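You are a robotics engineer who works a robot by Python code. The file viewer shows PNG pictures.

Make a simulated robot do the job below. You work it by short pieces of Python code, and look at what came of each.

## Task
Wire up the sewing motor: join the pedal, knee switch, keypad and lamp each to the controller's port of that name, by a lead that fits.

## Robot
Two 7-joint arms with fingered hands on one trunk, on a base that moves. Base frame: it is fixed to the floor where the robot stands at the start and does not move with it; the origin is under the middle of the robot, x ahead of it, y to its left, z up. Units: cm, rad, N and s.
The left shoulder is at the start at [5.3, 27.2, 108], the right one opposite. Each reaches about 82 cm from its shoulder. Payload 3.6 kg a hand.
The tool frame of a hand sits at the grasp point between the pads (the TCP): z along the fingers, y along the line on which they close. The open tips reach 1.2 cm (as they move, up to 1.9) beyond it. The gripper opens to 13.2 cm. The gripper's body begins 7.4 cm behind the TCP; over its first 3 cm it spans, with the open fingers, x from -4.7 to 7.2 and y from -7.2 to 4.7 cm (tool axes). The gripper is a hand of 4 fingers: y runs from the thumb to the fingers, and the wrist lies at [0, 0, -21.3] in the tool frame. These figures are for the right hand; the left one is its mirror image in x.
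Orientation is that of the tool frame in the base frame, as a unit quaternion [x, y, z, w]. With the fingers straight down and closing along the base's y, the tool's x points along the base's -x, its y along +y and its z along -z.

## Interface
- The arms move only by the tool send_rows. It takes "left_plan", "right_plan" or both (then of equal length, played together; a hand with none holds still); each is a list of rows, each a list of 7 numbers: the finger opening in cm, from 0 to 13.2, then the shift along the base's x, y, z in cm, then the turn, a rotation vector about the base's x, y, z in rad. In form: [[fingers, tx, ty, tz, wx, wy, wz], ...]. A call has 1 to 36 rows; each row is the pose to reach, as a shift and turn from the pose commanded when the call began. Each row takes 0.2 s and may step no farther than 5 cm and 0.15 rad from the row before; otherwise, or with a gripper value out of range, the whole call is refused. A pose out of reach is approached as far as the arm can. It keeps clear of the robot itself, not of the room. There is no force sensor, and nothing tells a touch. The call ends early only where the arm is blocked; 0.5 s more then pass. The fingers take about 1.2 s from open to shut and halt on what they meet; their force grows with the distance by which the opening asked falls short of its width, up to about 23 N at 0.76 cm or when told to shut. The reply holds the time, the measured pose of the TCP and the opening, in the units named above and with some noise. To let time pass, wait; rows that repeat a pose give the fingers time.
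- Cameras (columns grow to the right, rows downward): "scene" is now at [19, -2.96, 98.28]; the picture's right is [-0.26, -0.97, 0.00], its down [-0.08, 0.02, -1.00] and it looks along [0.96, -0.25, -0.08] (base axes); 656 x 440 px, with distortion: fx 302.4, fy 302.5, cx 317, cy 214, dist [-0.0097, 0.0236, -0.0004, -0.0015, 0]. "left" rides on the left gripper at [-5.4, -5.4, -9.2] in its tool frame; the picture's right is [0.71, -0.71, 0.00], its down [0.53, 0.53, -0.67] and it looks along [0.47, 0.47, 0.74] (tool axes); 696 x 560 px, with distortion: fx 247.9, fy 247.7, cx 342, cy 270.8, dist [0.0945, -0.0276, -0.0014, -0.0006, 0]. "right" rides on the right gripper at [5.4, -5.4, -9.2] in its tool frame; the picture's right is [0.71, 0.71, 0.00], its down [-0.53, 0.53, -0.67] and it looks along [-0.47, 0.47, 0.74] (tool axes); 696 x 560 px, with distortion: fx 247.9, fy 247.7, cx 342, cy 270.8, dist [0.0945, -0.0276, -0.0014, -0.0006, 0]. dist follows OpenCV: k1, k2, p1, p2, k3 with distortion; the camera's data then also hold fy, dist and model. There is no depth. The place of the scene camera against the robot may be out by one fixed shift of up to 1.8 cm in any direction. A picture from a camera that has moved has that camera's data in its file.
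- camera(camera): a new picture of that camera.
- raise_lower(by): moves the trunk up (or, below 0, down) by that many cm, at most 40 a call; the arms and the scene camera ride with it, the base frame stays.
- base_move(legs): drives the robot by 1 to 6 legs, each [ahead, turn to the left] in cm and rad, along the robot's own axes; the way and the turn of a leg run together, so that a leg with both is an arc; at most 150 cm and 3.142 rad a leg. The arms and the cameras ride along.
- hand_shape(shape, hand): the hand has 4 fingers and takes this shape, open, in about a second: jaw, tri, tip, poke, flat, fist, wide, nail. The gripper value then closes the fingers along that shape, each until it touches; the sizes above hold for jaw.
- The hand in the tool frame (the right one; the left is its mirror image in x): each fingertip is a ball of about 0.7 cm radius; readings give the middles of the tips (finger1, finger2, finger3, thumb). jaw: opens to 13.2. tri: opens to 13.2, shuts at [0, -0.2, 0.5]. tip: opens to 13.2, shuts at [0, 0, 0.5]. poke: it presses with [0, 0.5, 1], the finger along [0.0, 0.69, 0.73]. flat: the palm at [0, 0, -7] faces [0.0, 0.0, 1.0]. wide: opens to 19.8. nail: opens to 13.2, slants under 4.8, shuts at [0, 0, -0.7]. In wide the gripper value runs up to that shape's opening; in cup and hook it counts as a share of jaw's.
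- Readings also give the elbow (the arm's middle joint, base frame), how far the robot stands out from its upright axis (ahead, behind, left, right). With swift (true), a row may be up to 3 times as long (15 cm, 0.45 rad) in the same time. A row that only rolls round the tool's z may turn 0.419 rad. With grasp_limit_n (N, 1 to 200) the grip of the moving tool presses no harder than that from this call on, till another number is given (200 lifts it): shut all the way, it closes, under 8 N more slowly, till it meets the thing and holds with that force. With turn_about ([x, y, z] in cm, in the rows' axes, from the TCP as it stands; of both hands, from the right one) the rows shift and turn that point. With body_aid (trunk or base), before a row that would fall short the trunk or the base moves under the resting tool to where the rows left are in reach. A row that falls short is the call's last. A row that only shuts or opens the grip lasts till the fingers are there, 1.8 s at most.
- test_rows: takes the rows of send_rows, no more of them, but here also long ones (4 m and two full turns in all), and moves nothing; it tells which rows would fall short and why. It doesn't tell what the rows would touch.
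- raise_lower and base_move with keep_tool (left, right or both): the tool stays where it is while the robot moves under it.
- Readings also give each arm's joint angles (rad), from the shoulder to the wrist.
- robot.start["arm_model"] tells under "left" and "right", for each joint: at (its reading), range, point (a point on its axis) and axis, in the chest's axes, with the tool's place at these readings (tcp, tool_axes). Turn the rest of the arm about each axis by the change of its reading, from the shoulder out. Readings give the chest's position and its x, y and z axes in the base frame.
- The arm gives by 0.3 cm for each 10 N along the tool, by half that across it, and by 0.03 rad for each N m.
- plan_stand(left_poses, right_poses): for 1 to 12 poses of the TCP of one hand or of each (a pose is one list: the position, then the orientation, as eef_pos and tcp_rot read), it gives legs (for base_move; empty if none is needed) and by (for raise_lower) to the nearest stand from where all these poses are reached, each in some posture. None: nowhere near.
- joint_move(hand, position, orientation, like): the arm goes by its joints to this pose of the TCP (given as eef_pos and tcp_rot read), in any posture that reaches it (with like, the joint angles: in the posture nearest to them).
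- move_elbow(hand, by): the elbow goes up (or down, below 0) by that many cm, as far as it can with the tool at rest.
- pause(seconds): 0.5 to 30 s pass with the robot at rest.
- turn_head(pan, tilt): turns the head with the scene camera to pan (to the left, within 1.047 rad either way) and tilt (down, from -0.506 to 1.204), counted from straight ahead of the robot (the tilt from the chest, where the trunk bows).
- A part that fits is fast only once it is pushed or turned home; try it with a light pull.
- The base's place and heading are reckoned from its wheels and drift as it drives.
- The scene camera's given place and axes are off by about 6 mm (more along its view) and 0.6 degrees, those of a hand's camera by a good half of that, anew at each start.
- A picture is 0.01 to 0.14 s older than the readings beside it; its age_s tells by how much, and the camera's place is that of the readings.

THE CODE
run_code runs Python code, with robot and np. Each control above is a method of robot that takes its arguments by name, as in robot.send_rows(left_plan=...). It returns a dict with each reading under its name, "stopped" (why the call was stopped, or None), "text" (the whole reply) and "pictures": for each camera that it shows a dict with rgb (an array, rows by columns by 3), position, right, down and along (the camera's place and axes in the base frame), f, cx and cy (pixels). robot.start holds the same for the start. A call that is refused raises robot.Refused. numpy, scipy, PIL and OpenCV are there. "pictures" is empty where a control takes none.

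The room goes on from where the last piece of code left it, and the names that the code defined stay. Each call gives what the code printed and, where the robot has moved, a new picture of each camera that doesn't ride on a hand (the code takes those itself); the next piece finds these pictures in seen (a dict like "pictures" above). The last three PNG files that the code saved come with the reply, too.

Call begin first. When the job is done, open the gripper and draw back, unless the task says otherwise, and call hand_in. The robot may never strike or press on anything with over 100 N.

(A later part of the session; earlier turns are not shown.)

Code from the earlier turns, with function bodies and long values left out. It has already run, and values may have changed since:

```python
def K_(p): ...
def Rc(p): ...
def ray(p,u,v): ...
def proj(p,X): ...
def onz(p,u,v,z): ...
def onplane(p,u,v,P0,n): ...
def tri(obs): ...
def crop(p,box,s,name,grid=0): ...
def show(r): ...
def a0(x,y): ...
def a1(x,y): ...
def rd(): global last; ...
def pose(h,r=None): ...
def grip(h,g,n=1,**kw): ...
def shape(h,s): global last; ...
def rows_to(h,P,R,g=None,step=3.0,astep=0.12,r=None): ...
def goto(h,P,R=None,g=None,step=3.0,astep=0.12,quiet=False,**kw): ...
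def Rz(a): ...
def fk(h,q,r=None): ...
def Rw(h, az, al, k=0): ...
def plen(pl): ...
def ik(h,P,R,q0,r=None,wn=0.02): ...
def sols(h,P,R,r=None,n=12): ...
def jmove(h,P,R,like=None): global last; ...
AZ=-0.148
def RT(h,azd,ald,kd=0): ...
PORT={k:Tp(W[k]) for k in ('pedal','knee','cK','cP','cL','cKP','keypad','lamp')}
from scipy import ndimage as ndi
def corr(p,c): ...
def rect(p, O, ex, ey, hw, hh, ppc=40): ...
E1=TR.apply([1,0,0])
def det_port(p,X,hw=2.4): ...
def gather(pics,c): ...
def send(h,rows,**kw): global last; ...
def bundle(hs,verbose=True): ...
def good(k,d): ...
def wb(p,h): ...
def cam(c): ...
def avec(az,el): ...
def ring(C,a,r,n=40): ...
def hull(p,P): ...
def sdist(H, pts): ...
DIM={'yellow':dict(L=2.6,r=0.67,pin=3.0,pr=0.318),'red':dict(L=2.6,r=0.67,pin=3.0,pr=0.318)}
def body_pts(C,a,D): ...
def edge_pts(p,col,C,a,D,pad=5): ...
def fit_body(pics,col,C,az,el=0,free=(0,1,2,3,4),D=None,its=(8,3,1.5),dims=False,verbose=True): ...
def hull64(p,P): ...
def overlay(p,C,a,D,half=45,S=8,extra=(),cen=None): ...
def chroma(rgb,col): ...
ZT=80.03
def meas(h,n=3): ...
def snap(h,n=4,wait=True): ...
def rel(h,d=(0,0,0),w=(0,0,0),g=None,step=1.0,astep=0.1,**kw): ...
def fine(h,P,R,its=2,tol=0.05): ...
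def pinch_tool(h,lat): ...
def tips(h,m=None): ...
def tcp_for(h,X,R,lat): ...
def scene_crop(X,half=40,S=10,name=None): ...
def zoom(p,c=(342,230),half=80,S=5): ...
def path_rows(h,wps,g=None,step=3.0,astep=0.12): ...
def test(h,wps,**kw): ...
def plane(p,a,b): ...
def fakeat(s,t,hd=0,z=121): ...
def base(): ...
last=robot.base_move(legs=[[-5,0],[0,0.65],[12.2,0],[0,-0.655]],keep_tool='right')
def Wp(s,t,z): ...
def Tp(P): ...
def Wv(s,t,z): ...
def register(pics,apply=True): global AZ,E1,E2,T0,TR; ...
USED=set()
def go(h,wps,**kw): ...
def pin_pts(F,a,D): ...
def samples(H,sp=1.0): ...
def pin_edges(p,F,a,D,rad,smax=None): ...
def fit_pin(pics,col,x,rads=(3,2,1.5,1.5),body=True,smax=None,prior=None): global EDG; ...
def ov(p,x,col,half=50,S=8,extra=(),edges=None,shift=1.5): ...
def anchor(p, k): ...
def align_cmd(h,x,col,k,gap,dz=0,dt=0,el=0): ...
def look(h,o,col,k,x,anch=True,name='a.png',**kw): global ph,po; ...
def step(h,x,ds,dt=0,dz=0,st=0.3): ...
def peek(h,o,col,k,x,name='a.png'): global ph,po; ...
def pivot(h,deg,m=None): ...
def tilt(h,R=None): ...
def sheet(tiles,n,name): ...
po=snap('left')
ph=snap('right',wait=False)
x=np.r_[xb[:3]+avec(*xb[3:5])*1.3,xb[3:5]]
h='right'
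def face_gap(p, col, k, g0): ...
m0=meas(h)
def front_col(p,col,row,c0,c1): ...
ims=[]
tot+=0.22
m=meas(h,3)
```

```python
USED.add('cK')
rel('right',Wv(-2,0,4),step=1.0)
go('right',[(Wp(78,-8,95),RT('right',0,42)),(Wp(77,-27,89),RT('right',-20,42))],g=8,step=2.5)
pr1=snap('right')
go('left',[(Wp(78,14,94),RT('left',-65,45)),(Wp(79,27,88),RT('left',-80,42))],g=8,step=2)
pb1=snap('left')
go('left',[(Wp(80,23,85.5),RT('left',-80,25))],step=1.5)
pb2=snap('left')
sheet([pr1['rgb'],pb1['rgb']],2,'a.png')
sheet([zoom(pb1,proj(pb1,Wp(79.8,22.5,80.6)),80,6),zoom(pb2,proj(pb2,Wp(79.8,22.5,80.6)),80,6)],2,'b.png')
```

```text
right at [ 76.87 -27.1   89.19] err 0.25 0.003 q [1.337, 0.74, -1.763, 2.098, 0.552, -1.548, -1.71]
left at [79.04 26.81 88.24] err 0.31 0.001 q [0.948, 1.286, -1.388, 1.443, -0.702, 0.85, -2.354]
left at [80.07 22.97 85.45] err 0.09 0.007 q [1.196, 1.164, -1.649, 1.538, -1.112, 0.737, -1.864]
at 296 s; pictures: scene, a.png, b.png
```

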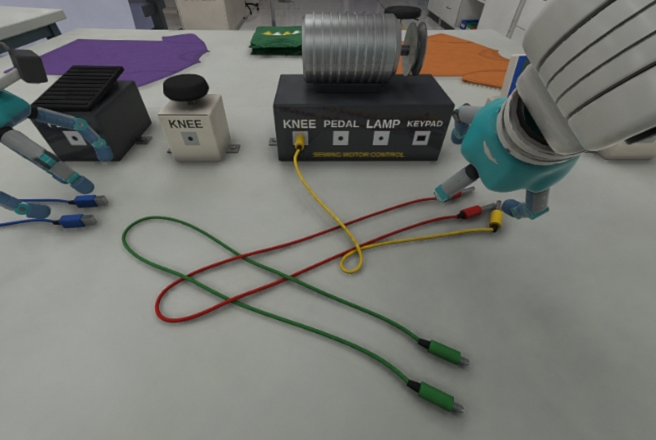

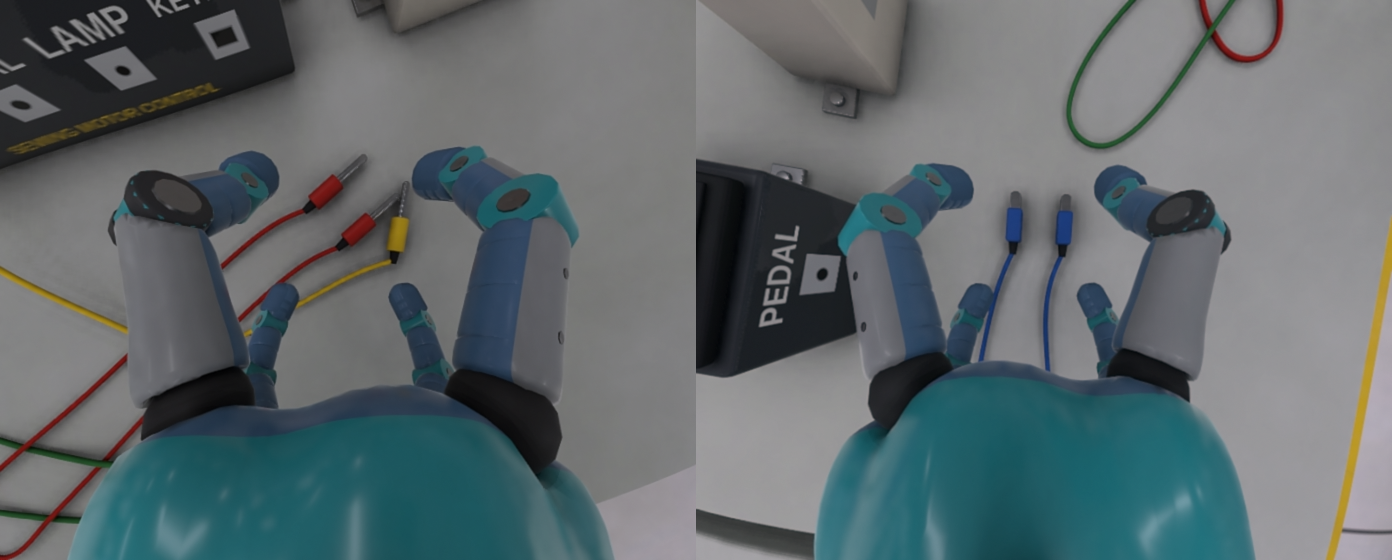

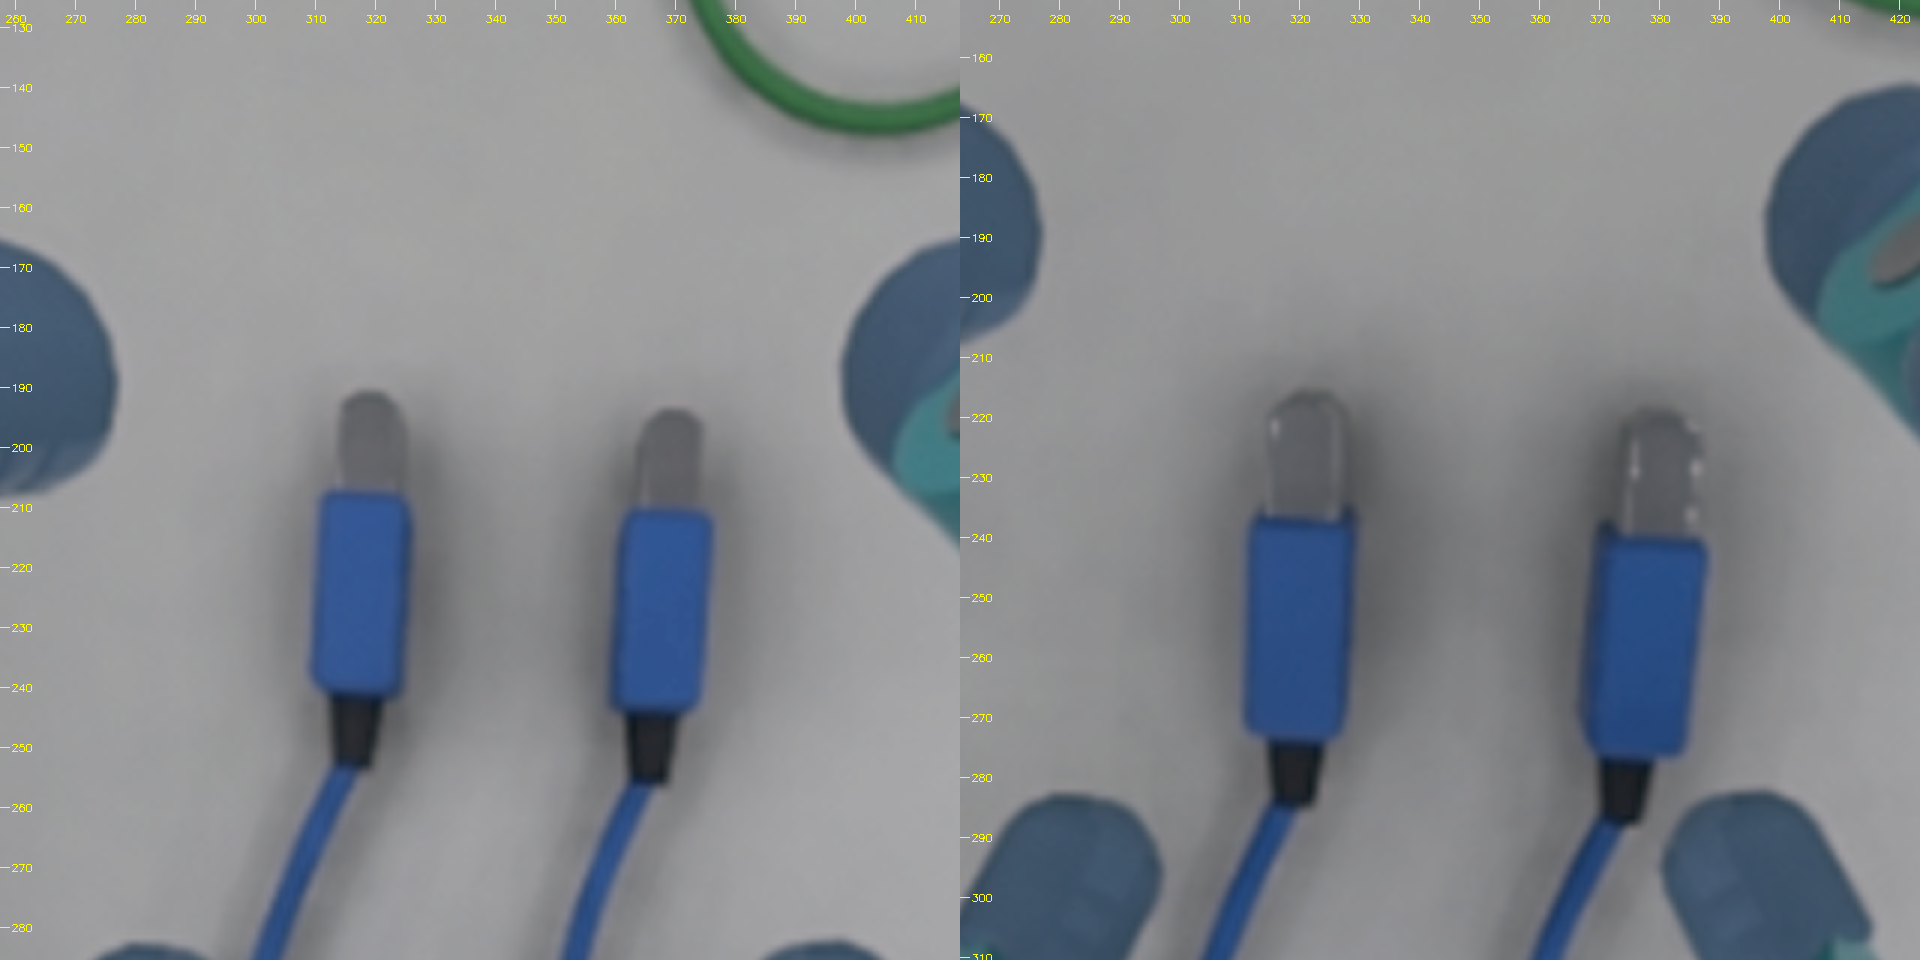

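```python
go('left',[(Wp(80,23,90),RT('left',-70,35)),(Wp(72,23,88),RT('left',-30,50))],step=2)
pb3=snap('left')
go('left',[(Wp(85,23,90),RT('left',-75,40,0))],step=2)
pb4=snap('left')
go('right',[(Wp(78,-33,87.5),RT('right',-25,42))],step=2)
pr2=snap('right')
go('right',[(Wp(81,-26,87.5),RT('right',-45,42))],step=2)
pr3=snap('right')
def guess(p,u0,v0,u1,v1,z=80.68):
    A=onz(p,u0,v0,z);B=onz(p,u1,v1,z);d=B-A; return (A+B)/2,np.arctan2(d[1],d[0])
C,az_=guess(pr1,395,252,400,218); y2=fit_body([pr1,pr2,pr3],'yellow',C,az_,free=(0,1,2,3))
C,az_=guess(pr1,314,203,338,180); r1=fit_body([pr1,pr2,pr3],'red',C,az_,free=(0,1,2,3))
C,az_=guess(pr1,347,240,371,218); r2=fit_body([pr1,pr2,pr3],'red',C,az_,free=(0,1,2,3))
sheet([zoom(p,proj(p,(y2[:3]+r2[:3])/2),80,6) for p in(pr2,pr3)],2,'a.png')
sheet([zoom(p,proj(p,Wp(79.8,22.5,80.6)),60,8) for p in(pb3,pb4)],2,'b.png')
```

```text
left at [71.95 22.77 87.98] err 0.24 0.007 q [0.188, 1.37, -0.808, 2.222, -2.829, 0.471, 0.099]
left at [85.03 23.18 89.85] err 0.24 0.003 q [1.0, 1.148, -1.267, 1.349, -0.913, 0.876, -2.059]
right at [ 77.93 -32.89  87.35] err 0.2 0.005 q [1.3, 0.867, -1.791, 2.079, 0.518, -1.473, -1.702]
right at [ 81.06 -25.98  87.6 ] err 0.12 0.003 q [1.314, 0.529, -1.634, 1.7, 0.778, -1.696, -1.578]
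fit [77.385, -31.753, 80.781] az -28.57 el 0.0 L,r [2.6, 0.65] rms 0.65 [196, 200, 208]
fit [82.468, -27.48, 80.829] az -68.4 el 0.0 L,r [2.6, 0.65] rms 0.44 [165, 186, 194]
fit [78.825, -28.944, 80.777] az -68.61 el 0.0 L,r [2.6, 0.65] rms 0.44 [160, 129, 194]
at 305 s; pictures: scene, a.png, b.png
```

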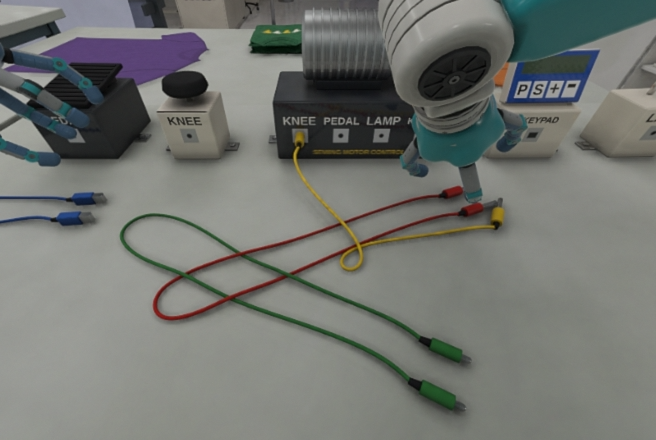

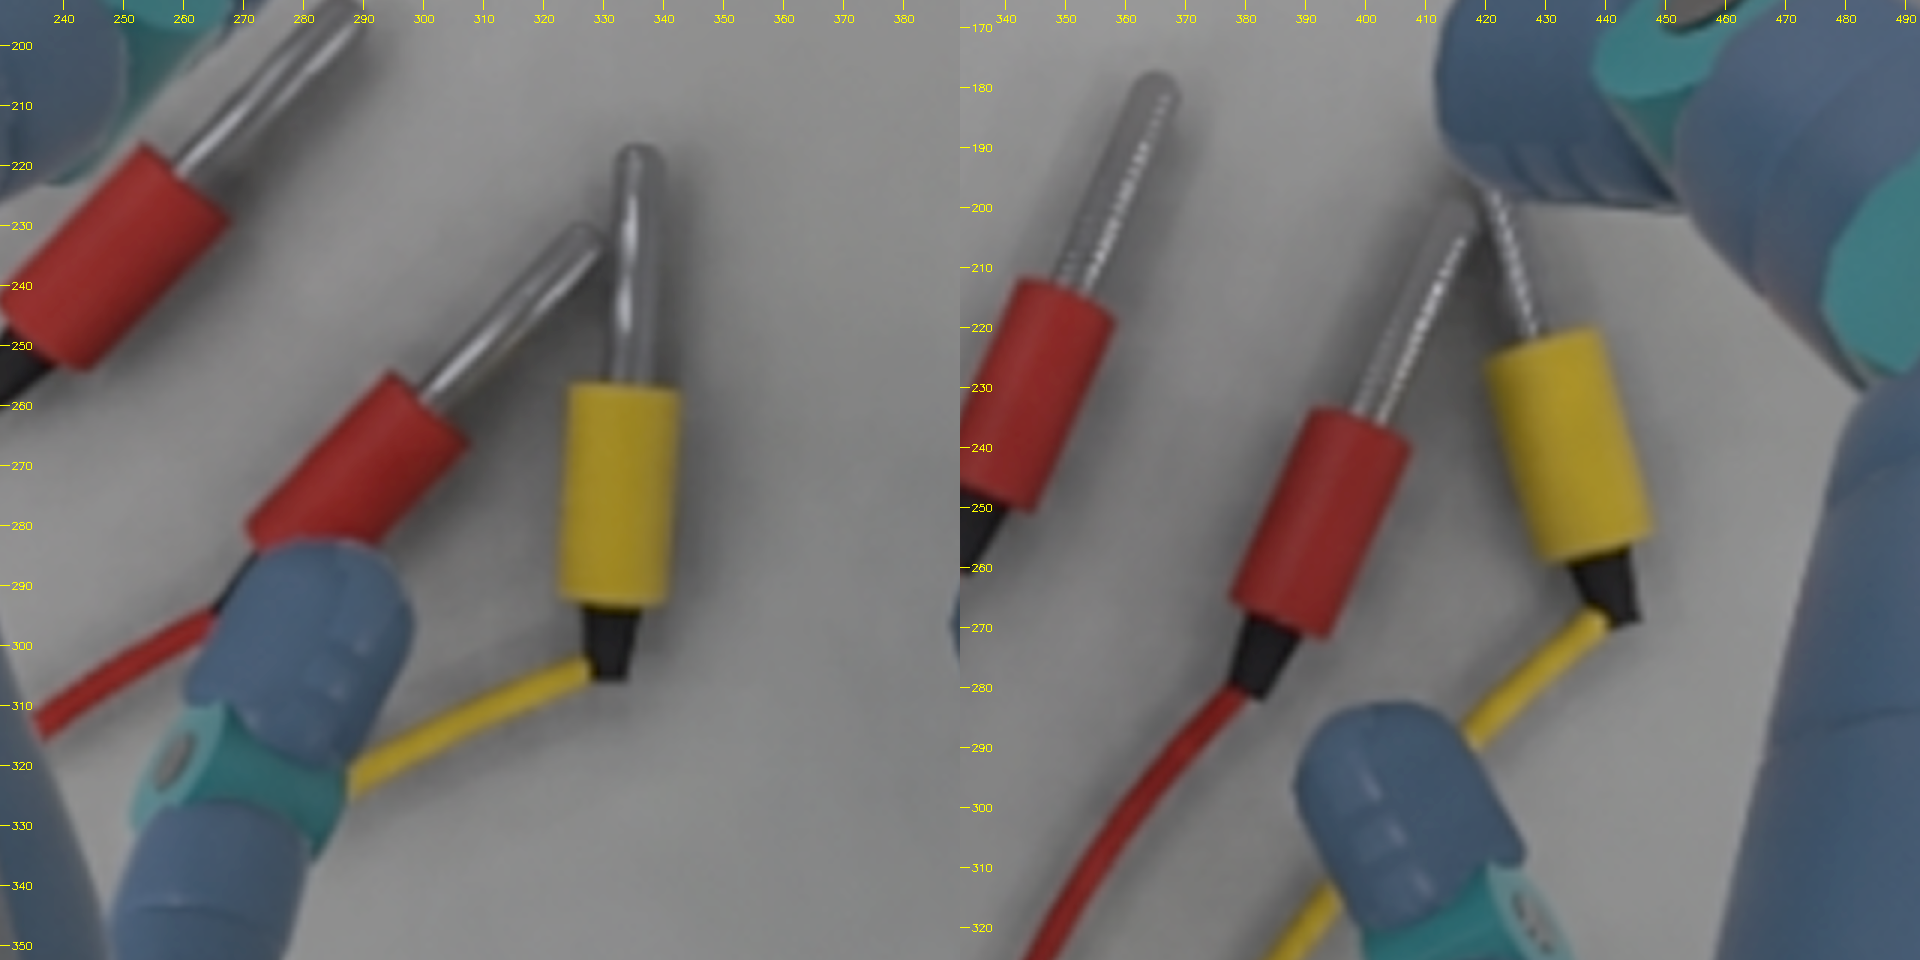

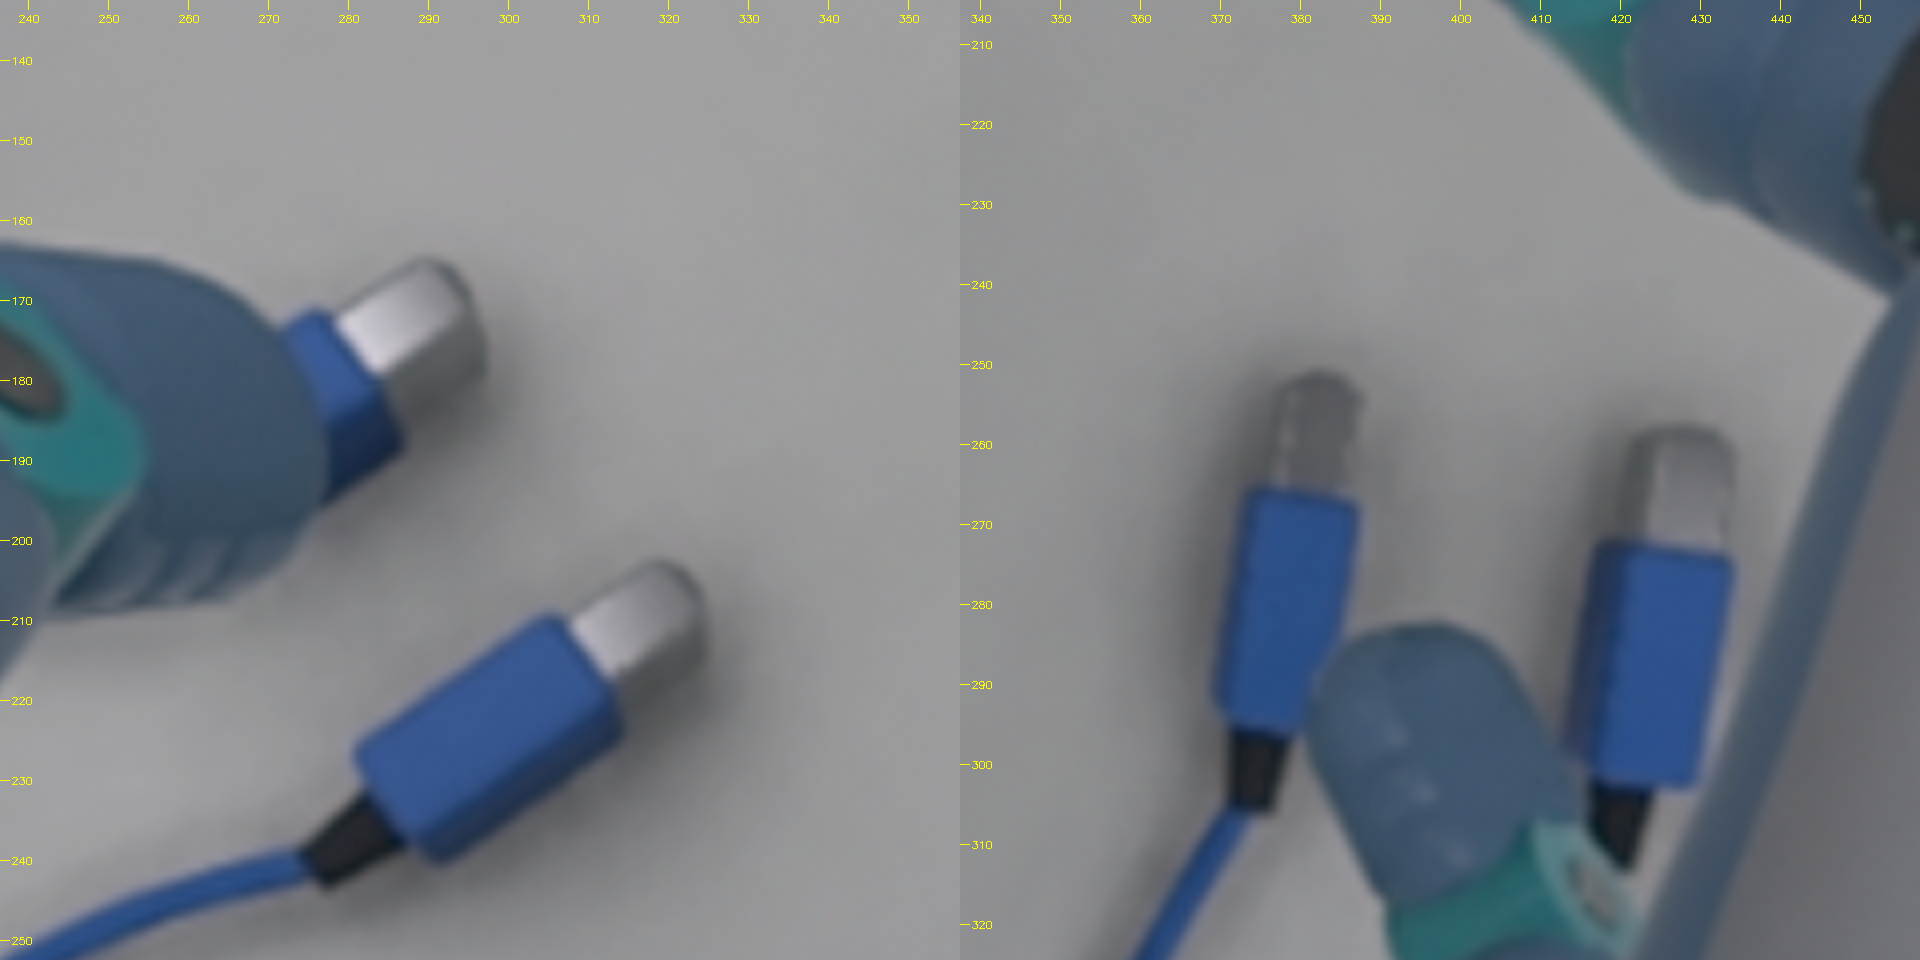

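```python
go('right',[(Wp(76,-34,96),RT('right',0,42)),(Wp(74,-40,97),RT('right',35,42))],g=2.6,step=2.5)
go('left',[(Wp(80,15,96),RT('left',-68,42))],g=3.6,step=2.5)
azr=-68.4
test('left',[(Wp(80,-10,94),RT('left',azr,42)),(Wp(82.2,-26.8,88),RT('left',azr,42)),(Wp(82.2,-26.8,81.9),RT('left',azr,42))])
test('left',[(Wp(80,-10,94),RT('left',azr,42)),(Wp(82.2,-26.8,88),RT('left',azr,42)),(Wp(82,-15,89),RT('left',-20,42)),(Wp(84,-12,86),RT('left',0,30)),(Wp(90,-12,86),RT('left',0,50))],step=4.5,astep=0.14)
test('right',[(Wp(84,-24,87),RT('right',70,50))])
```

```text
right at [ 74.06 -40.1   97.01] err 0.12 0.007 q [1.686, 1.644, -2.19, 2.26, 0.738, -0.265, -3.033]
left at [79.91 14.77 95.94] err 0.26 0.003 q [1.157, 1.299, -1.396, 1.868, -1.199, 0.581, -1.442]
18 rows: every row is in reach
left fingertips at the last pose, as now bent (base frame): [[78.9, -39.8, 82.5], [78.5, -37.8, 80.7], [75.9, -38.4, 80.8], [76.2, -40.6, 82.6]]
23 rows: every row is in reach
left fingertips at the last pose, as now bent (base frame): [[88.5, -24.3, 86.8], [86.8, -24.0, 84.7], [86.4, -26.7, 84.8], [88.3, -27.1, 86.9]]
8 rows: every row is in reach
right fingertips at the last pose, as now bent (base frame): [[81.3, -36.1, 87.7], [80.5, -37.7, 85.5], [78.0, -36.4, 85.5], [78.9, -34.8, 87.7]]
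at 310 s; pictures: scene
```

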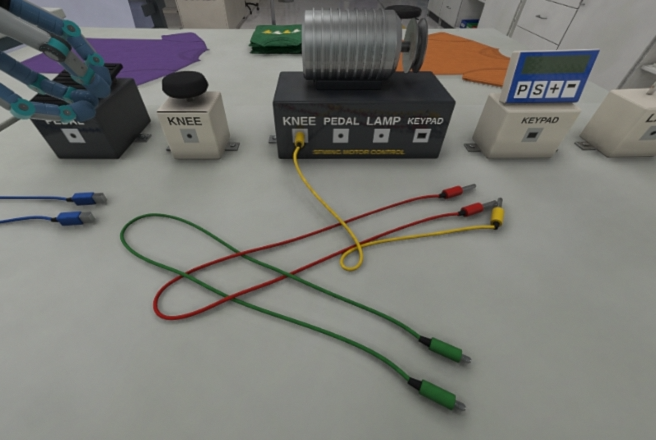

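```python
def pregrasp(h,col,C,az,al=40,back=0.45,lat=1.15,g=3.6,hgt=1.8,name='a.png'):
    # az in the world frame
    D=DIM[col]; C=np.array(C,float); C[2]=ZT+D['r']
    for it in range(2):
        a=avec(az,0); R=Rw(h,az,np.radians(al)); X=C-a*(D['L']/2-back); X[2]=ZT+0.72
        P=tcp_for(h,X,R,lat)
        if it==0: go(h,[(P+[0,0,6],R),(P+[0,0,hgt+0.6],R)],g=g,step=2.0)
        m=fine(h,P+[0,0,hgt],R,its=1,tol=0.1)
        p=snap(h); x=fit_body([p],col,C,az,free=(0,1,3),its=(6,3,1.5)); C=x[:3]; az=x[3]
    a=avec(az,0); X=C-a*(D['L']/2-back); X[2]=ZT+0.72; R=Rw(h,az,np.radians(al)); P=tcp_for(h,X,R,lat)
    m=meas(h); T=m[0]+m[1].apply(m[2]); mid=(T[1]+T[2])/2; lt=np.cross([0,0,1],a)
    print('low tips: along',round((mid-C)@a,2),'lateral',round((mid-C)@lt,2),'z',T[1:3,2]-ZT,'q',last[h+'_joint angles'])
    sheet([overlay(p,C,a,D,half=80,S=5,extra=[X]),scene_crop(X+[0,0,2])],2,name)
    return dict(P=P,R=R,C=C,a=a,m=m,al=al,lat=lat,g=g)
go('left',[(Wp(80,-10,95),RT('left',azr,40))],step=2.5)
PG=pregrasp('left','red',r1[:3],r1[3])
```

```text
left at [80.3  -9.77 94.99] err 0.38 0.004 q [1.419, 0.651, -1.543, 1.7, -1.833, 0.581, -0.524]
left at [ 82.15 -27.38  84.15] err 0.3 0.007 q [1.3, -0.089, -1.496, 0.752, -1.658, 0.543, -0.92]
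fine left residual [ 0.03 -0.09 -0.04] [0.003, 0.003, -0.003]
fit [82.435, -27.351, 80.68] az -68.29 el 0.0 L,r [2.6, 0.65] rms 0.42 [241]
fine left residual [ 0.    0.04 -0.04] [0.003, 0.003, -0.001]
fit [82.435, -27.351, 80.68] az -68.26 el 0.0 L,r [2.6, 0.65] rms 0.44 [241]
low tips: along -1.22 lateral -0.02 z [2.17 2.26] q [1.286, -0.087, -1.497, 0.745, -1.66, 0.524, -0.935]
at 324 s; pictures: scene, a.png
```

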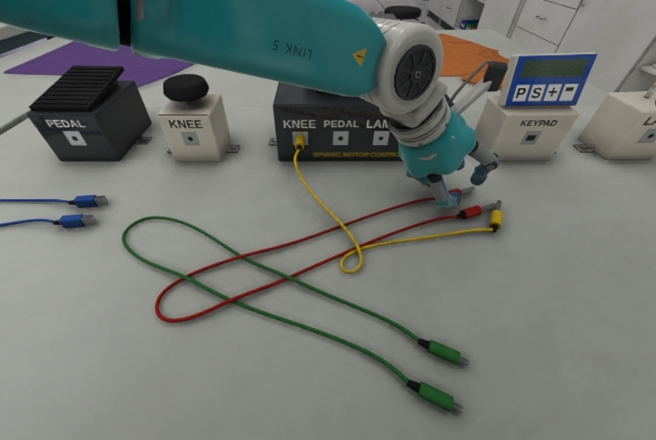

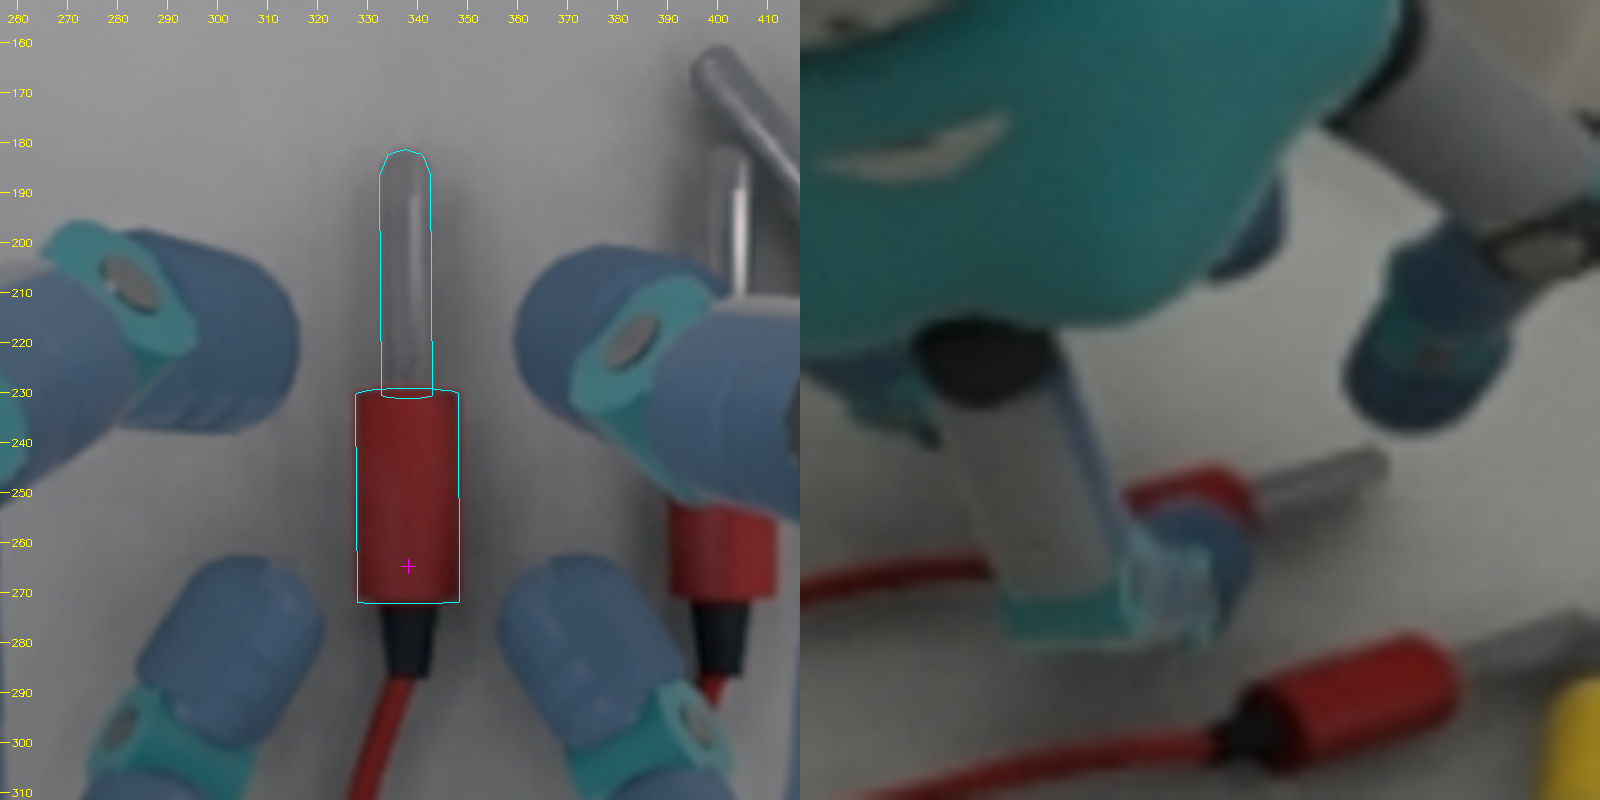

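```python
def lowtips(h,PG,tag=''):
    m=meas(h,2); T=m[0]+m[1].apply(m[2]); mid=(T[1]+T[2])/2; a=PG['a']; lt=np.cross([0,0,1],a)
    print(tag,'low tips: along',round((mid-PG['C'])@a,2),'lateral',round((mid-PG['C'])@lt,2),'z',T[1:3,2]-ZT,'half span',round(np.linalg.norm(T[1]-T[2])/2,2),'gap',last[h+'_finger_gap'],m[2].ravel()); return m,mid
def grasp(h,PG,steps=((2.9,0.25),(2.2,0.2)),gfin=0.0,lift=3.0,name='a.png',z0=0.78):
    m=PG['m']; T=m[0]+m[1].apply(m[2]); dz=ZT+z0-T[1:3,2].mean()
    d=PG['P']-m[0]; d[2]=dz
    rel(h,d,step=0.5); lowtips(h,PG,'down')
    for g,dz in steps: rel(h,[0,0,-dz],g=g); lowtips(h,PG,str(g))
    p0=snap(h,1,wait=False)
    grip(h,gfin,n=2); lowtips(h,PG,'shut')
    p1=snap(h,1,wait=False)
    rel(h,[0,0,lift],step=0.6); lowtips(h,PG,'lifted')
    p2=snap(h,2,wait=False)
    sheet([zoom(q,(342,232),80,4) for q in(p0,p1,p2)],3,name)
grasp('left',PG)
```

```text
down low tips: along -1.36 lateral 0.05 z [0.75 0.88] half span 1.69 gap 3.51 [-2.38  0.07  0.52  0.03  2.42  0.52  2.35 -0.04  0.47 -0.04 -2.42  0.52]
2.9 low tips: along -1.12 lateral -0.12 z [0.88 0.88] half span 1.5 gap 2.88 [-2.05 -0.04  0.51  0.03  2.12  0.46  2.13 -0.01  0.5  -0.01 -2.12  0.54]
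2.2 low tips: along -0.9 lateral -0.06 z [1.02 1.  ] half span 1.23 gap 2.13 [-1.66  0.    0.49 -0.01  1.75  0.49  1.73  0.04  0.52  0.   -1.79  0.52]
shut low tips: along -0.38 lateral 0.0 z [1.27 1.49] half span 0.65 gap 0.02 [-0.7   0.    0.57  0.03  1.06  0.6   0.71 -0.05  0.58  0.   -0.24  0.45]
lifted low tips: along -0.49 lateral -0.03 z [4.08 4.27] half span 0.63 gap 0.02 [-0.7   0.    0.57  0.06  1.02  0.57  0.71 -0.05  0.58 -0.04 -0.13  0.39]
at 335 s; pictures: scene, a.png
```

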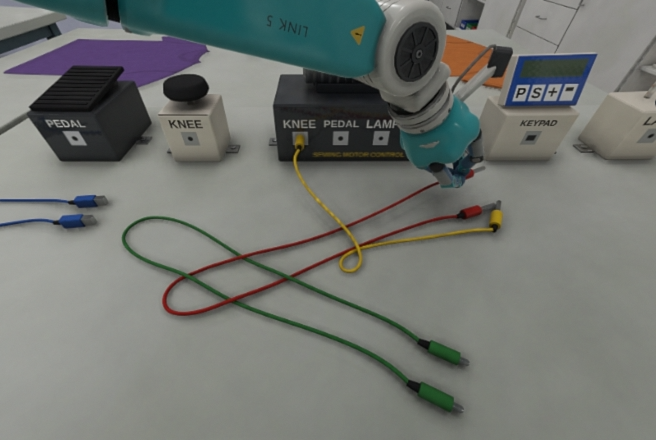

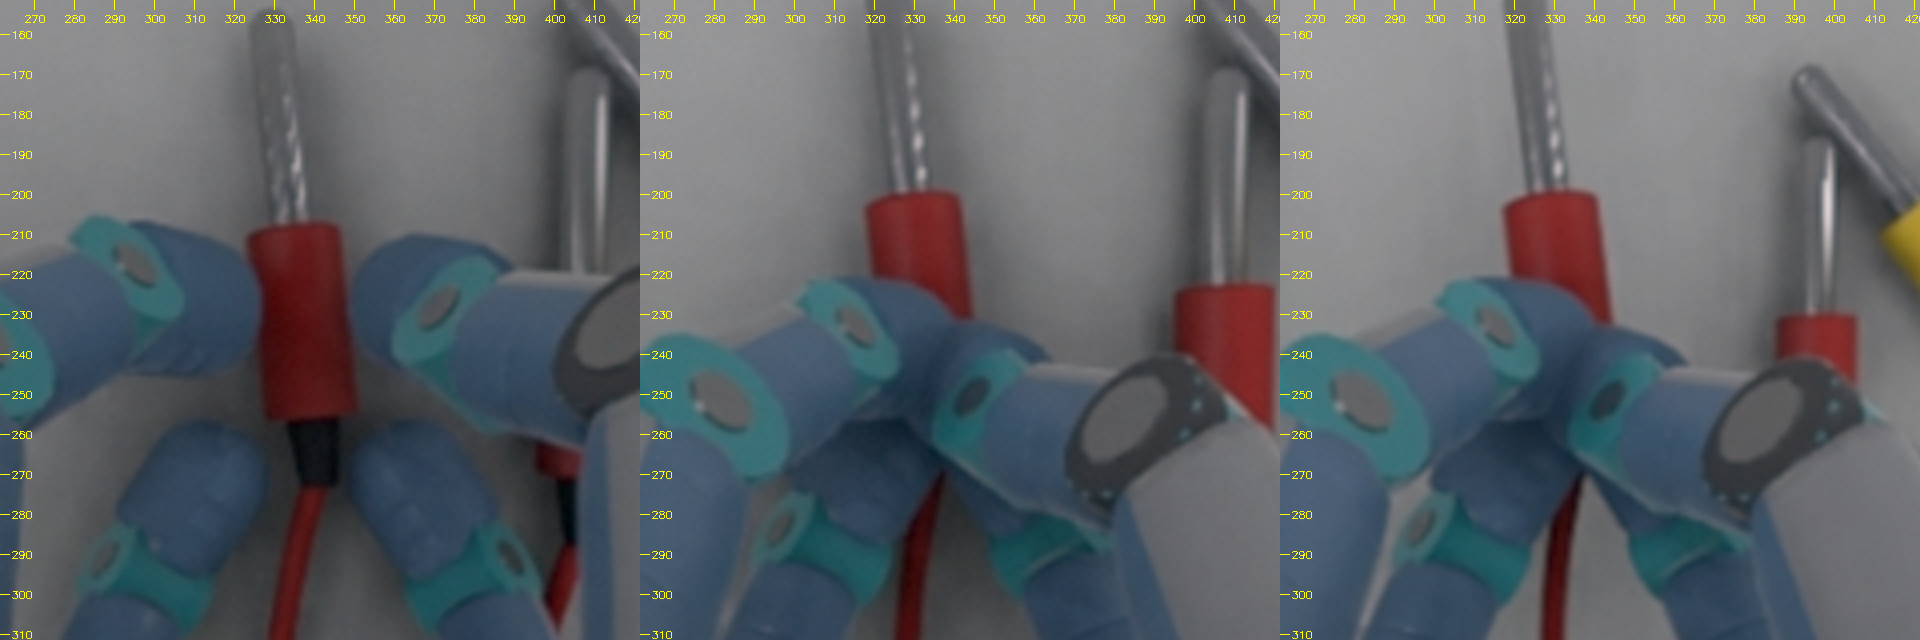

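```python
go('left',[(Wp(81,-22,87),RT('left',-45,40)),(Wp(80,-13,87),RT('left',-6,40))],step=1.5,astep=0.08)
go('right',[(Wp(80,-32,93),RT('right',60,45)),(Wp(84,-24,87),RT('right',70,50))],step=2)
po=snap('right'); ph=snap('left',wait=False)
sheet([po['rgb'],ph['rgb']],2,'a.png')
c=np.array(last['left_eef_pos'])+E1*2
sheet([zoom(po,proj(po,c),80,6),zoom(ph,(340,205),80,6)],2,'b.png'); print(last['left_fingertips'])
```

```text
left at [ 80.09 -12.94  87.16] err 0.2 0.004 q [1.281, 0.173, -1.541, 1.504, -2.609, 1.351, 0.915]
right at [ 84.12 -24.06  86.87] err 0.19 0.002 q [1.339, 0.93, -1.927, 1.506, 0.054, 0.295, -2.634]
[[-0.7, 0.0, 0.57], [0.06, 1.02, 0.57], [0.71, -0.05, 0.58], [-0.02, 0.0, 0.35]]
at 342 s; pictures: scene, a.png, b.png
```

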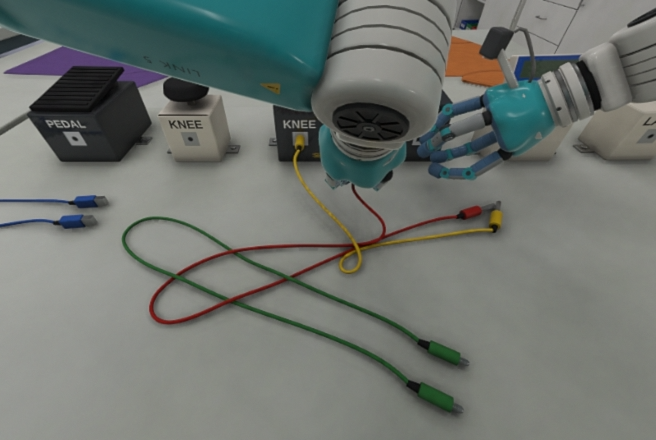

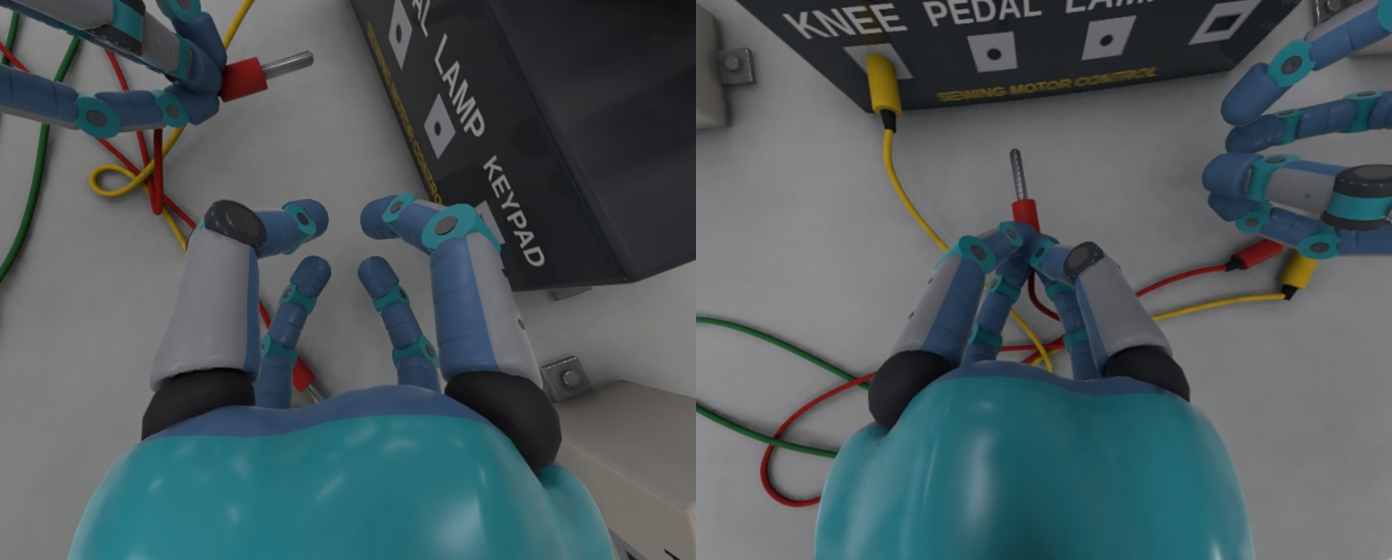

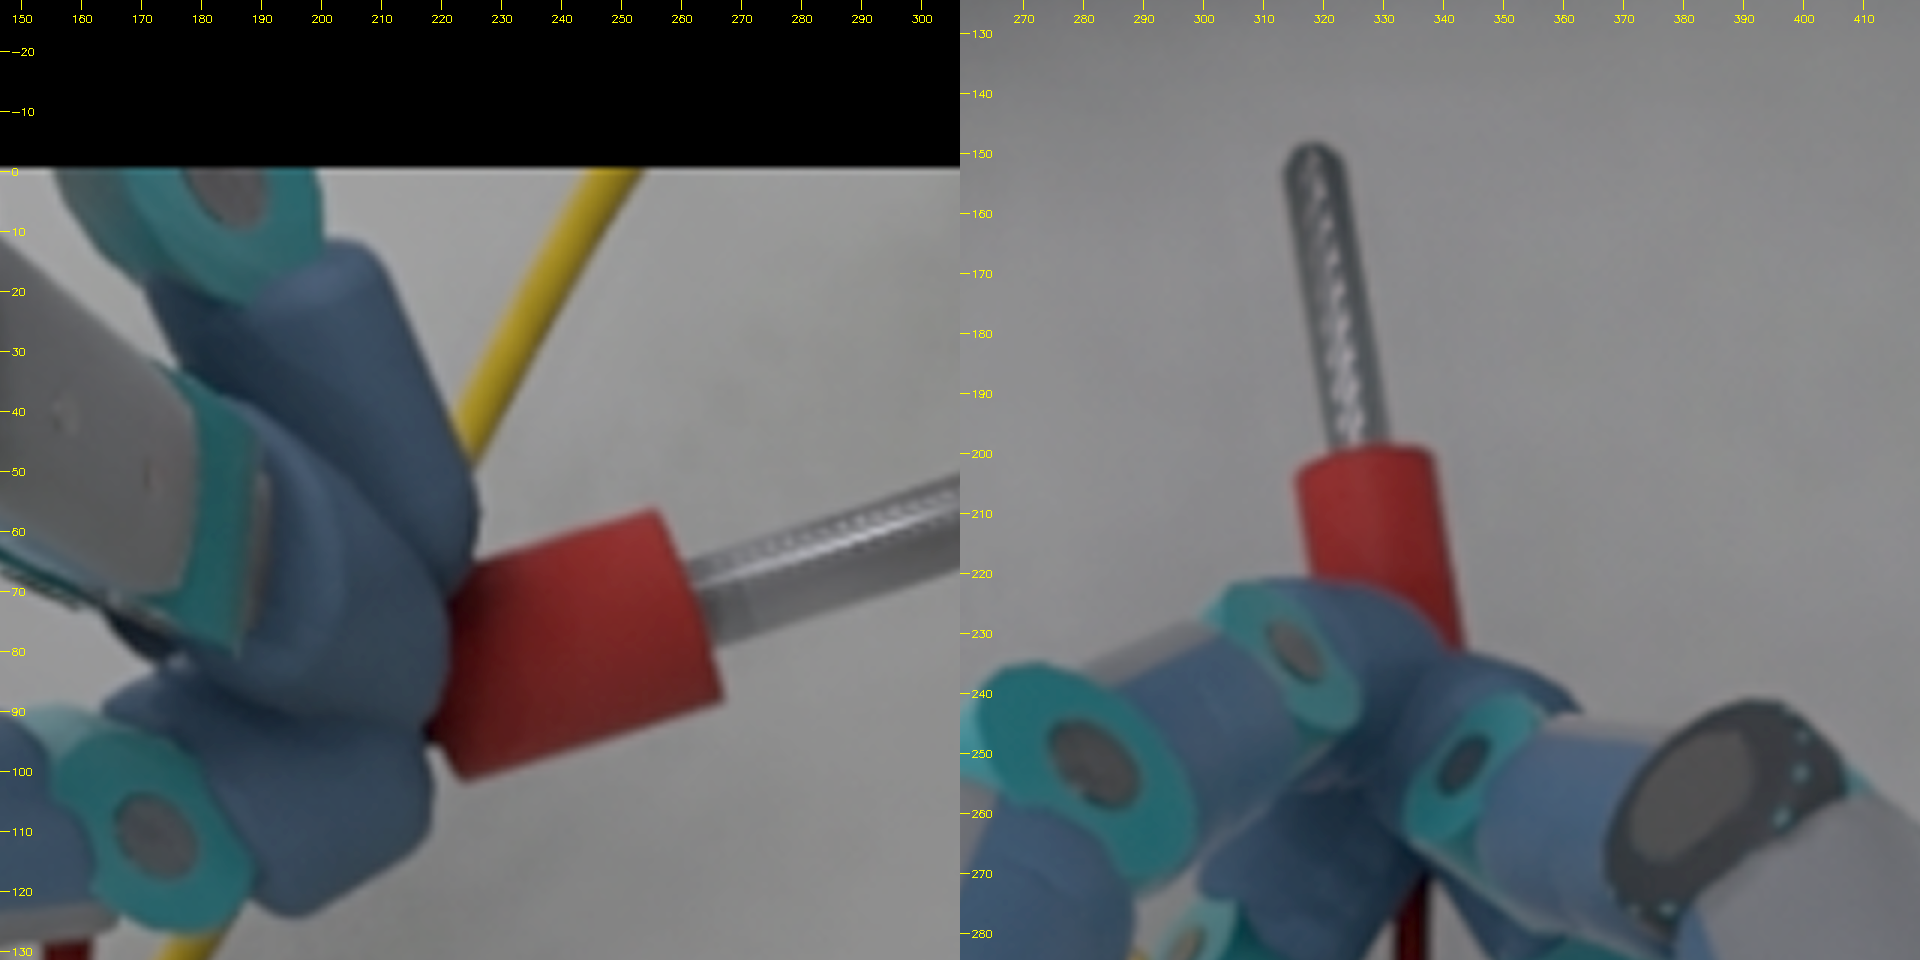

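```python
def init_pin(obs_tip,obs_face,col):
    Xt,e=tri(obs_tip); Xf,e2=tri(obs_face); print(Tp(Xt),e,Tp(Xf),e2)
    d=Xt-Xf; d/=np.linalg.norm(d); return np.r_[(Xt+Xf)/2-DIM[col]['pin']/2*d,np.arctan2(d[1],d[0]),np.arcsin(d[2])]
x=init_pin([(po,313,56),(ph,318,149)],[(po,262,72),(ph,327,203)],'red')
x=look('left','right','red','cP',x,rads=(4,3,2,1.5))
robot.pause(seconds=4)
x=look('left','right','red','cP',x,rads=(3,2,1.5))
```

```text
[ 86.38 -12.5   85.34] [array([-0.2,  0.2]), array([-0.1, -0.3])] [ 83.36 -12.67  85.5 ] [array([-0.4,  0.4]), array([-0.2, -0.6])]
  anchor cP right shift [0.068, -0.039, 0.003] w,h 0.68 0.68
  anchor cP left shift [0.033, -0.049, 0.021] w,h 0.67 0.65
pin: face [83.425, -12.717, 85.468] tip [86.415, -12.53, 85.31] az 3.57 el -3.02 med 0.26 [111, 105] [116, 71]
  tip - port [-5.595, -0.576, 0.87]
  anchor cP right shift [0.067, -0.042, -0.001] w,h 0.68 0.68
  anchor cP left shift [0.032, -0.049, 0.02] w,h 0.67 0.66
pin: face [83.43, -12.717, 85.466] tip [86.42, -12.53, 85.31] az 3.58 el -2.97 med 0.25 [111, 105] [116, 70]
  tip - port [-5.59, -0.576, 0.87]
at 347 s; pictures: scene, a.png
```

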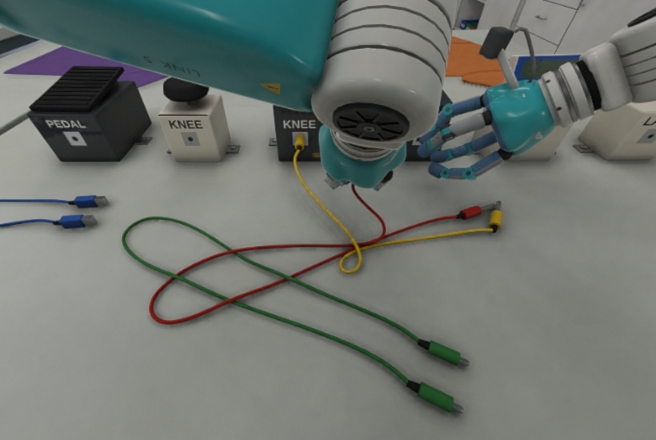

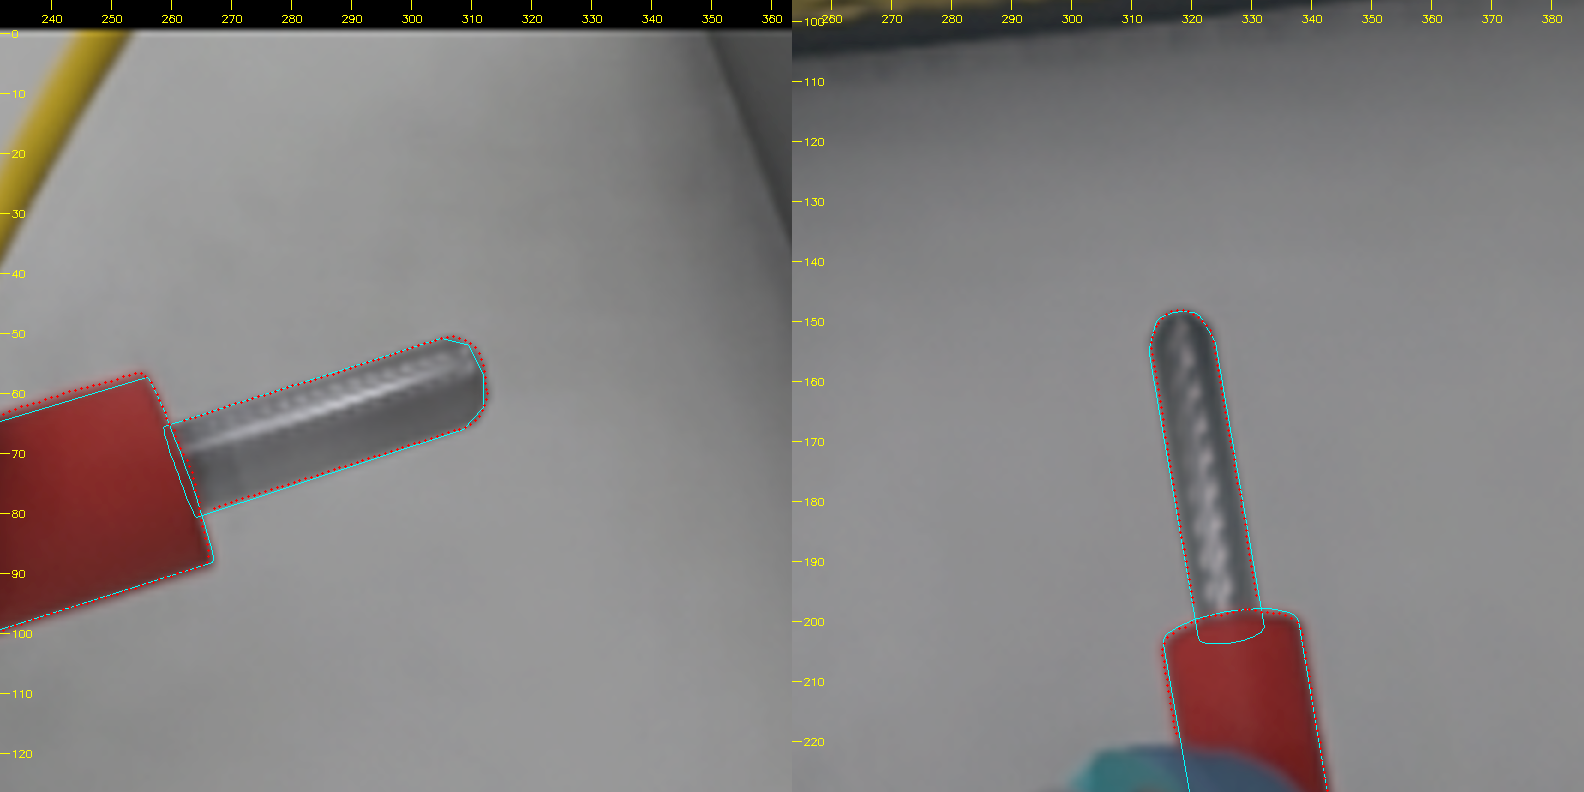

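```python
def approach(h,o,col,k,x,gaps=(2.0,1.0,0.7),tol=0.035,**kw):
    d,w,xn=align_cmd(h,x,col,k,gaps[0]); rel(h,d,w,step=0.8,astep=0.05)
    x=look(h,o,col,k,xn,rads=(5,3,2,1.5,1.5),**kw)
    for g in list(gaps[1:])+[gaps[-1]]*2:
        tip=Tp(x[:3]+avec(*x[3:5])*DIM[col]['pin'])-PORT[k]; ang=max(abs(x[3]-AZ),abs(x[4]))
        if tip[0]>-gaps[-1]-0.15 and np.hypot(tip[1],tip[2])<tol*1.5 and ang<0.025: break
        if ang>0.015:
            d,w,xn=align_cmd(h,x,col,k,g); rel(h,d,w,step=0.3,astep=0.03)
        else: xn=step(h,x,-g-tip[0],-tip[1],-tip[2])
        x=look(h,o,col,k,xn,rads=(4,2,1.5,1.5),**kw)
    return x
x=approach('left','right','red','cP',x)
```

```text
anchor cP right shift [-0.012, 0.01, 0.002] w,h 0.66 0.66
  anchor cP left shift [0.045, -0.057, 0.028] w,h 0.66 0.64
pin: face [87.061, -11.95, 84.34] tip [90.061, -11.938, 84.326] az 0.24 el -0.27 med 0.24 [100, 102] [98, 71]
  tip - port [-1.949, 0.017, -0.114]
  anchor cP right shift [-0.009, 0.007, 0.001] w,h 0.68 0.66
  anchor cP left shift [0.031, -0.053, 0.017] w,h 0.67 0.65
pin: face [88.002, -11.943, 84.491] tip [91.002, -11.93, 84.472] az 0.25 el -0.37 med 0.23 [80, 92] [98, 71]
  tip - port [-1.008, 0.024, 0.032]
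  anchor cP right shift [-0.008, 0.008, 0.003] w,h 0.67 0.65
  anchor cP left shift [0.068, -0.046, 0.037] w,h 0.66 0.65
pin: face [88.225, -11.921, 84.488] tip [91.225, -11.911, 84.476] az 0.19 el -0.23 med 0.21 [70, 89] [96, 72]
  tip - port [-0.785, 0.044, 0.036]
  anchor cP right shift [-0.007, 0.007, 0.004] w,h 0.66 0.64
  anchor cP left shift [0.099, 0.12, 0.059] w,h 0.68 0.64
pin: face [88.376, -11.999, 84.374] tip [91.376, -11.996, 84.365] az 0.06 el -0.17 med 0.23 [78, 92] [97, 71]
  tip - port [-0.634, -0.041, -0.075]
  anchor cP right shift [-0.008, 0.01, 0.005] w,h 0.67 0.64
  anchor cP left shift [0.097, 0.125, 0.058] w,h 0.67 0.64
pin: face [88.325, -11.947, 84.422] tip [91.325, -11.944, 84.414] az 0.06 el -0.15 med 0.24 [72, 91] [96, 72]
  tip - port [-0.685, 0.01, -0.026]
at 355 s; pictures: scene, a.png
```

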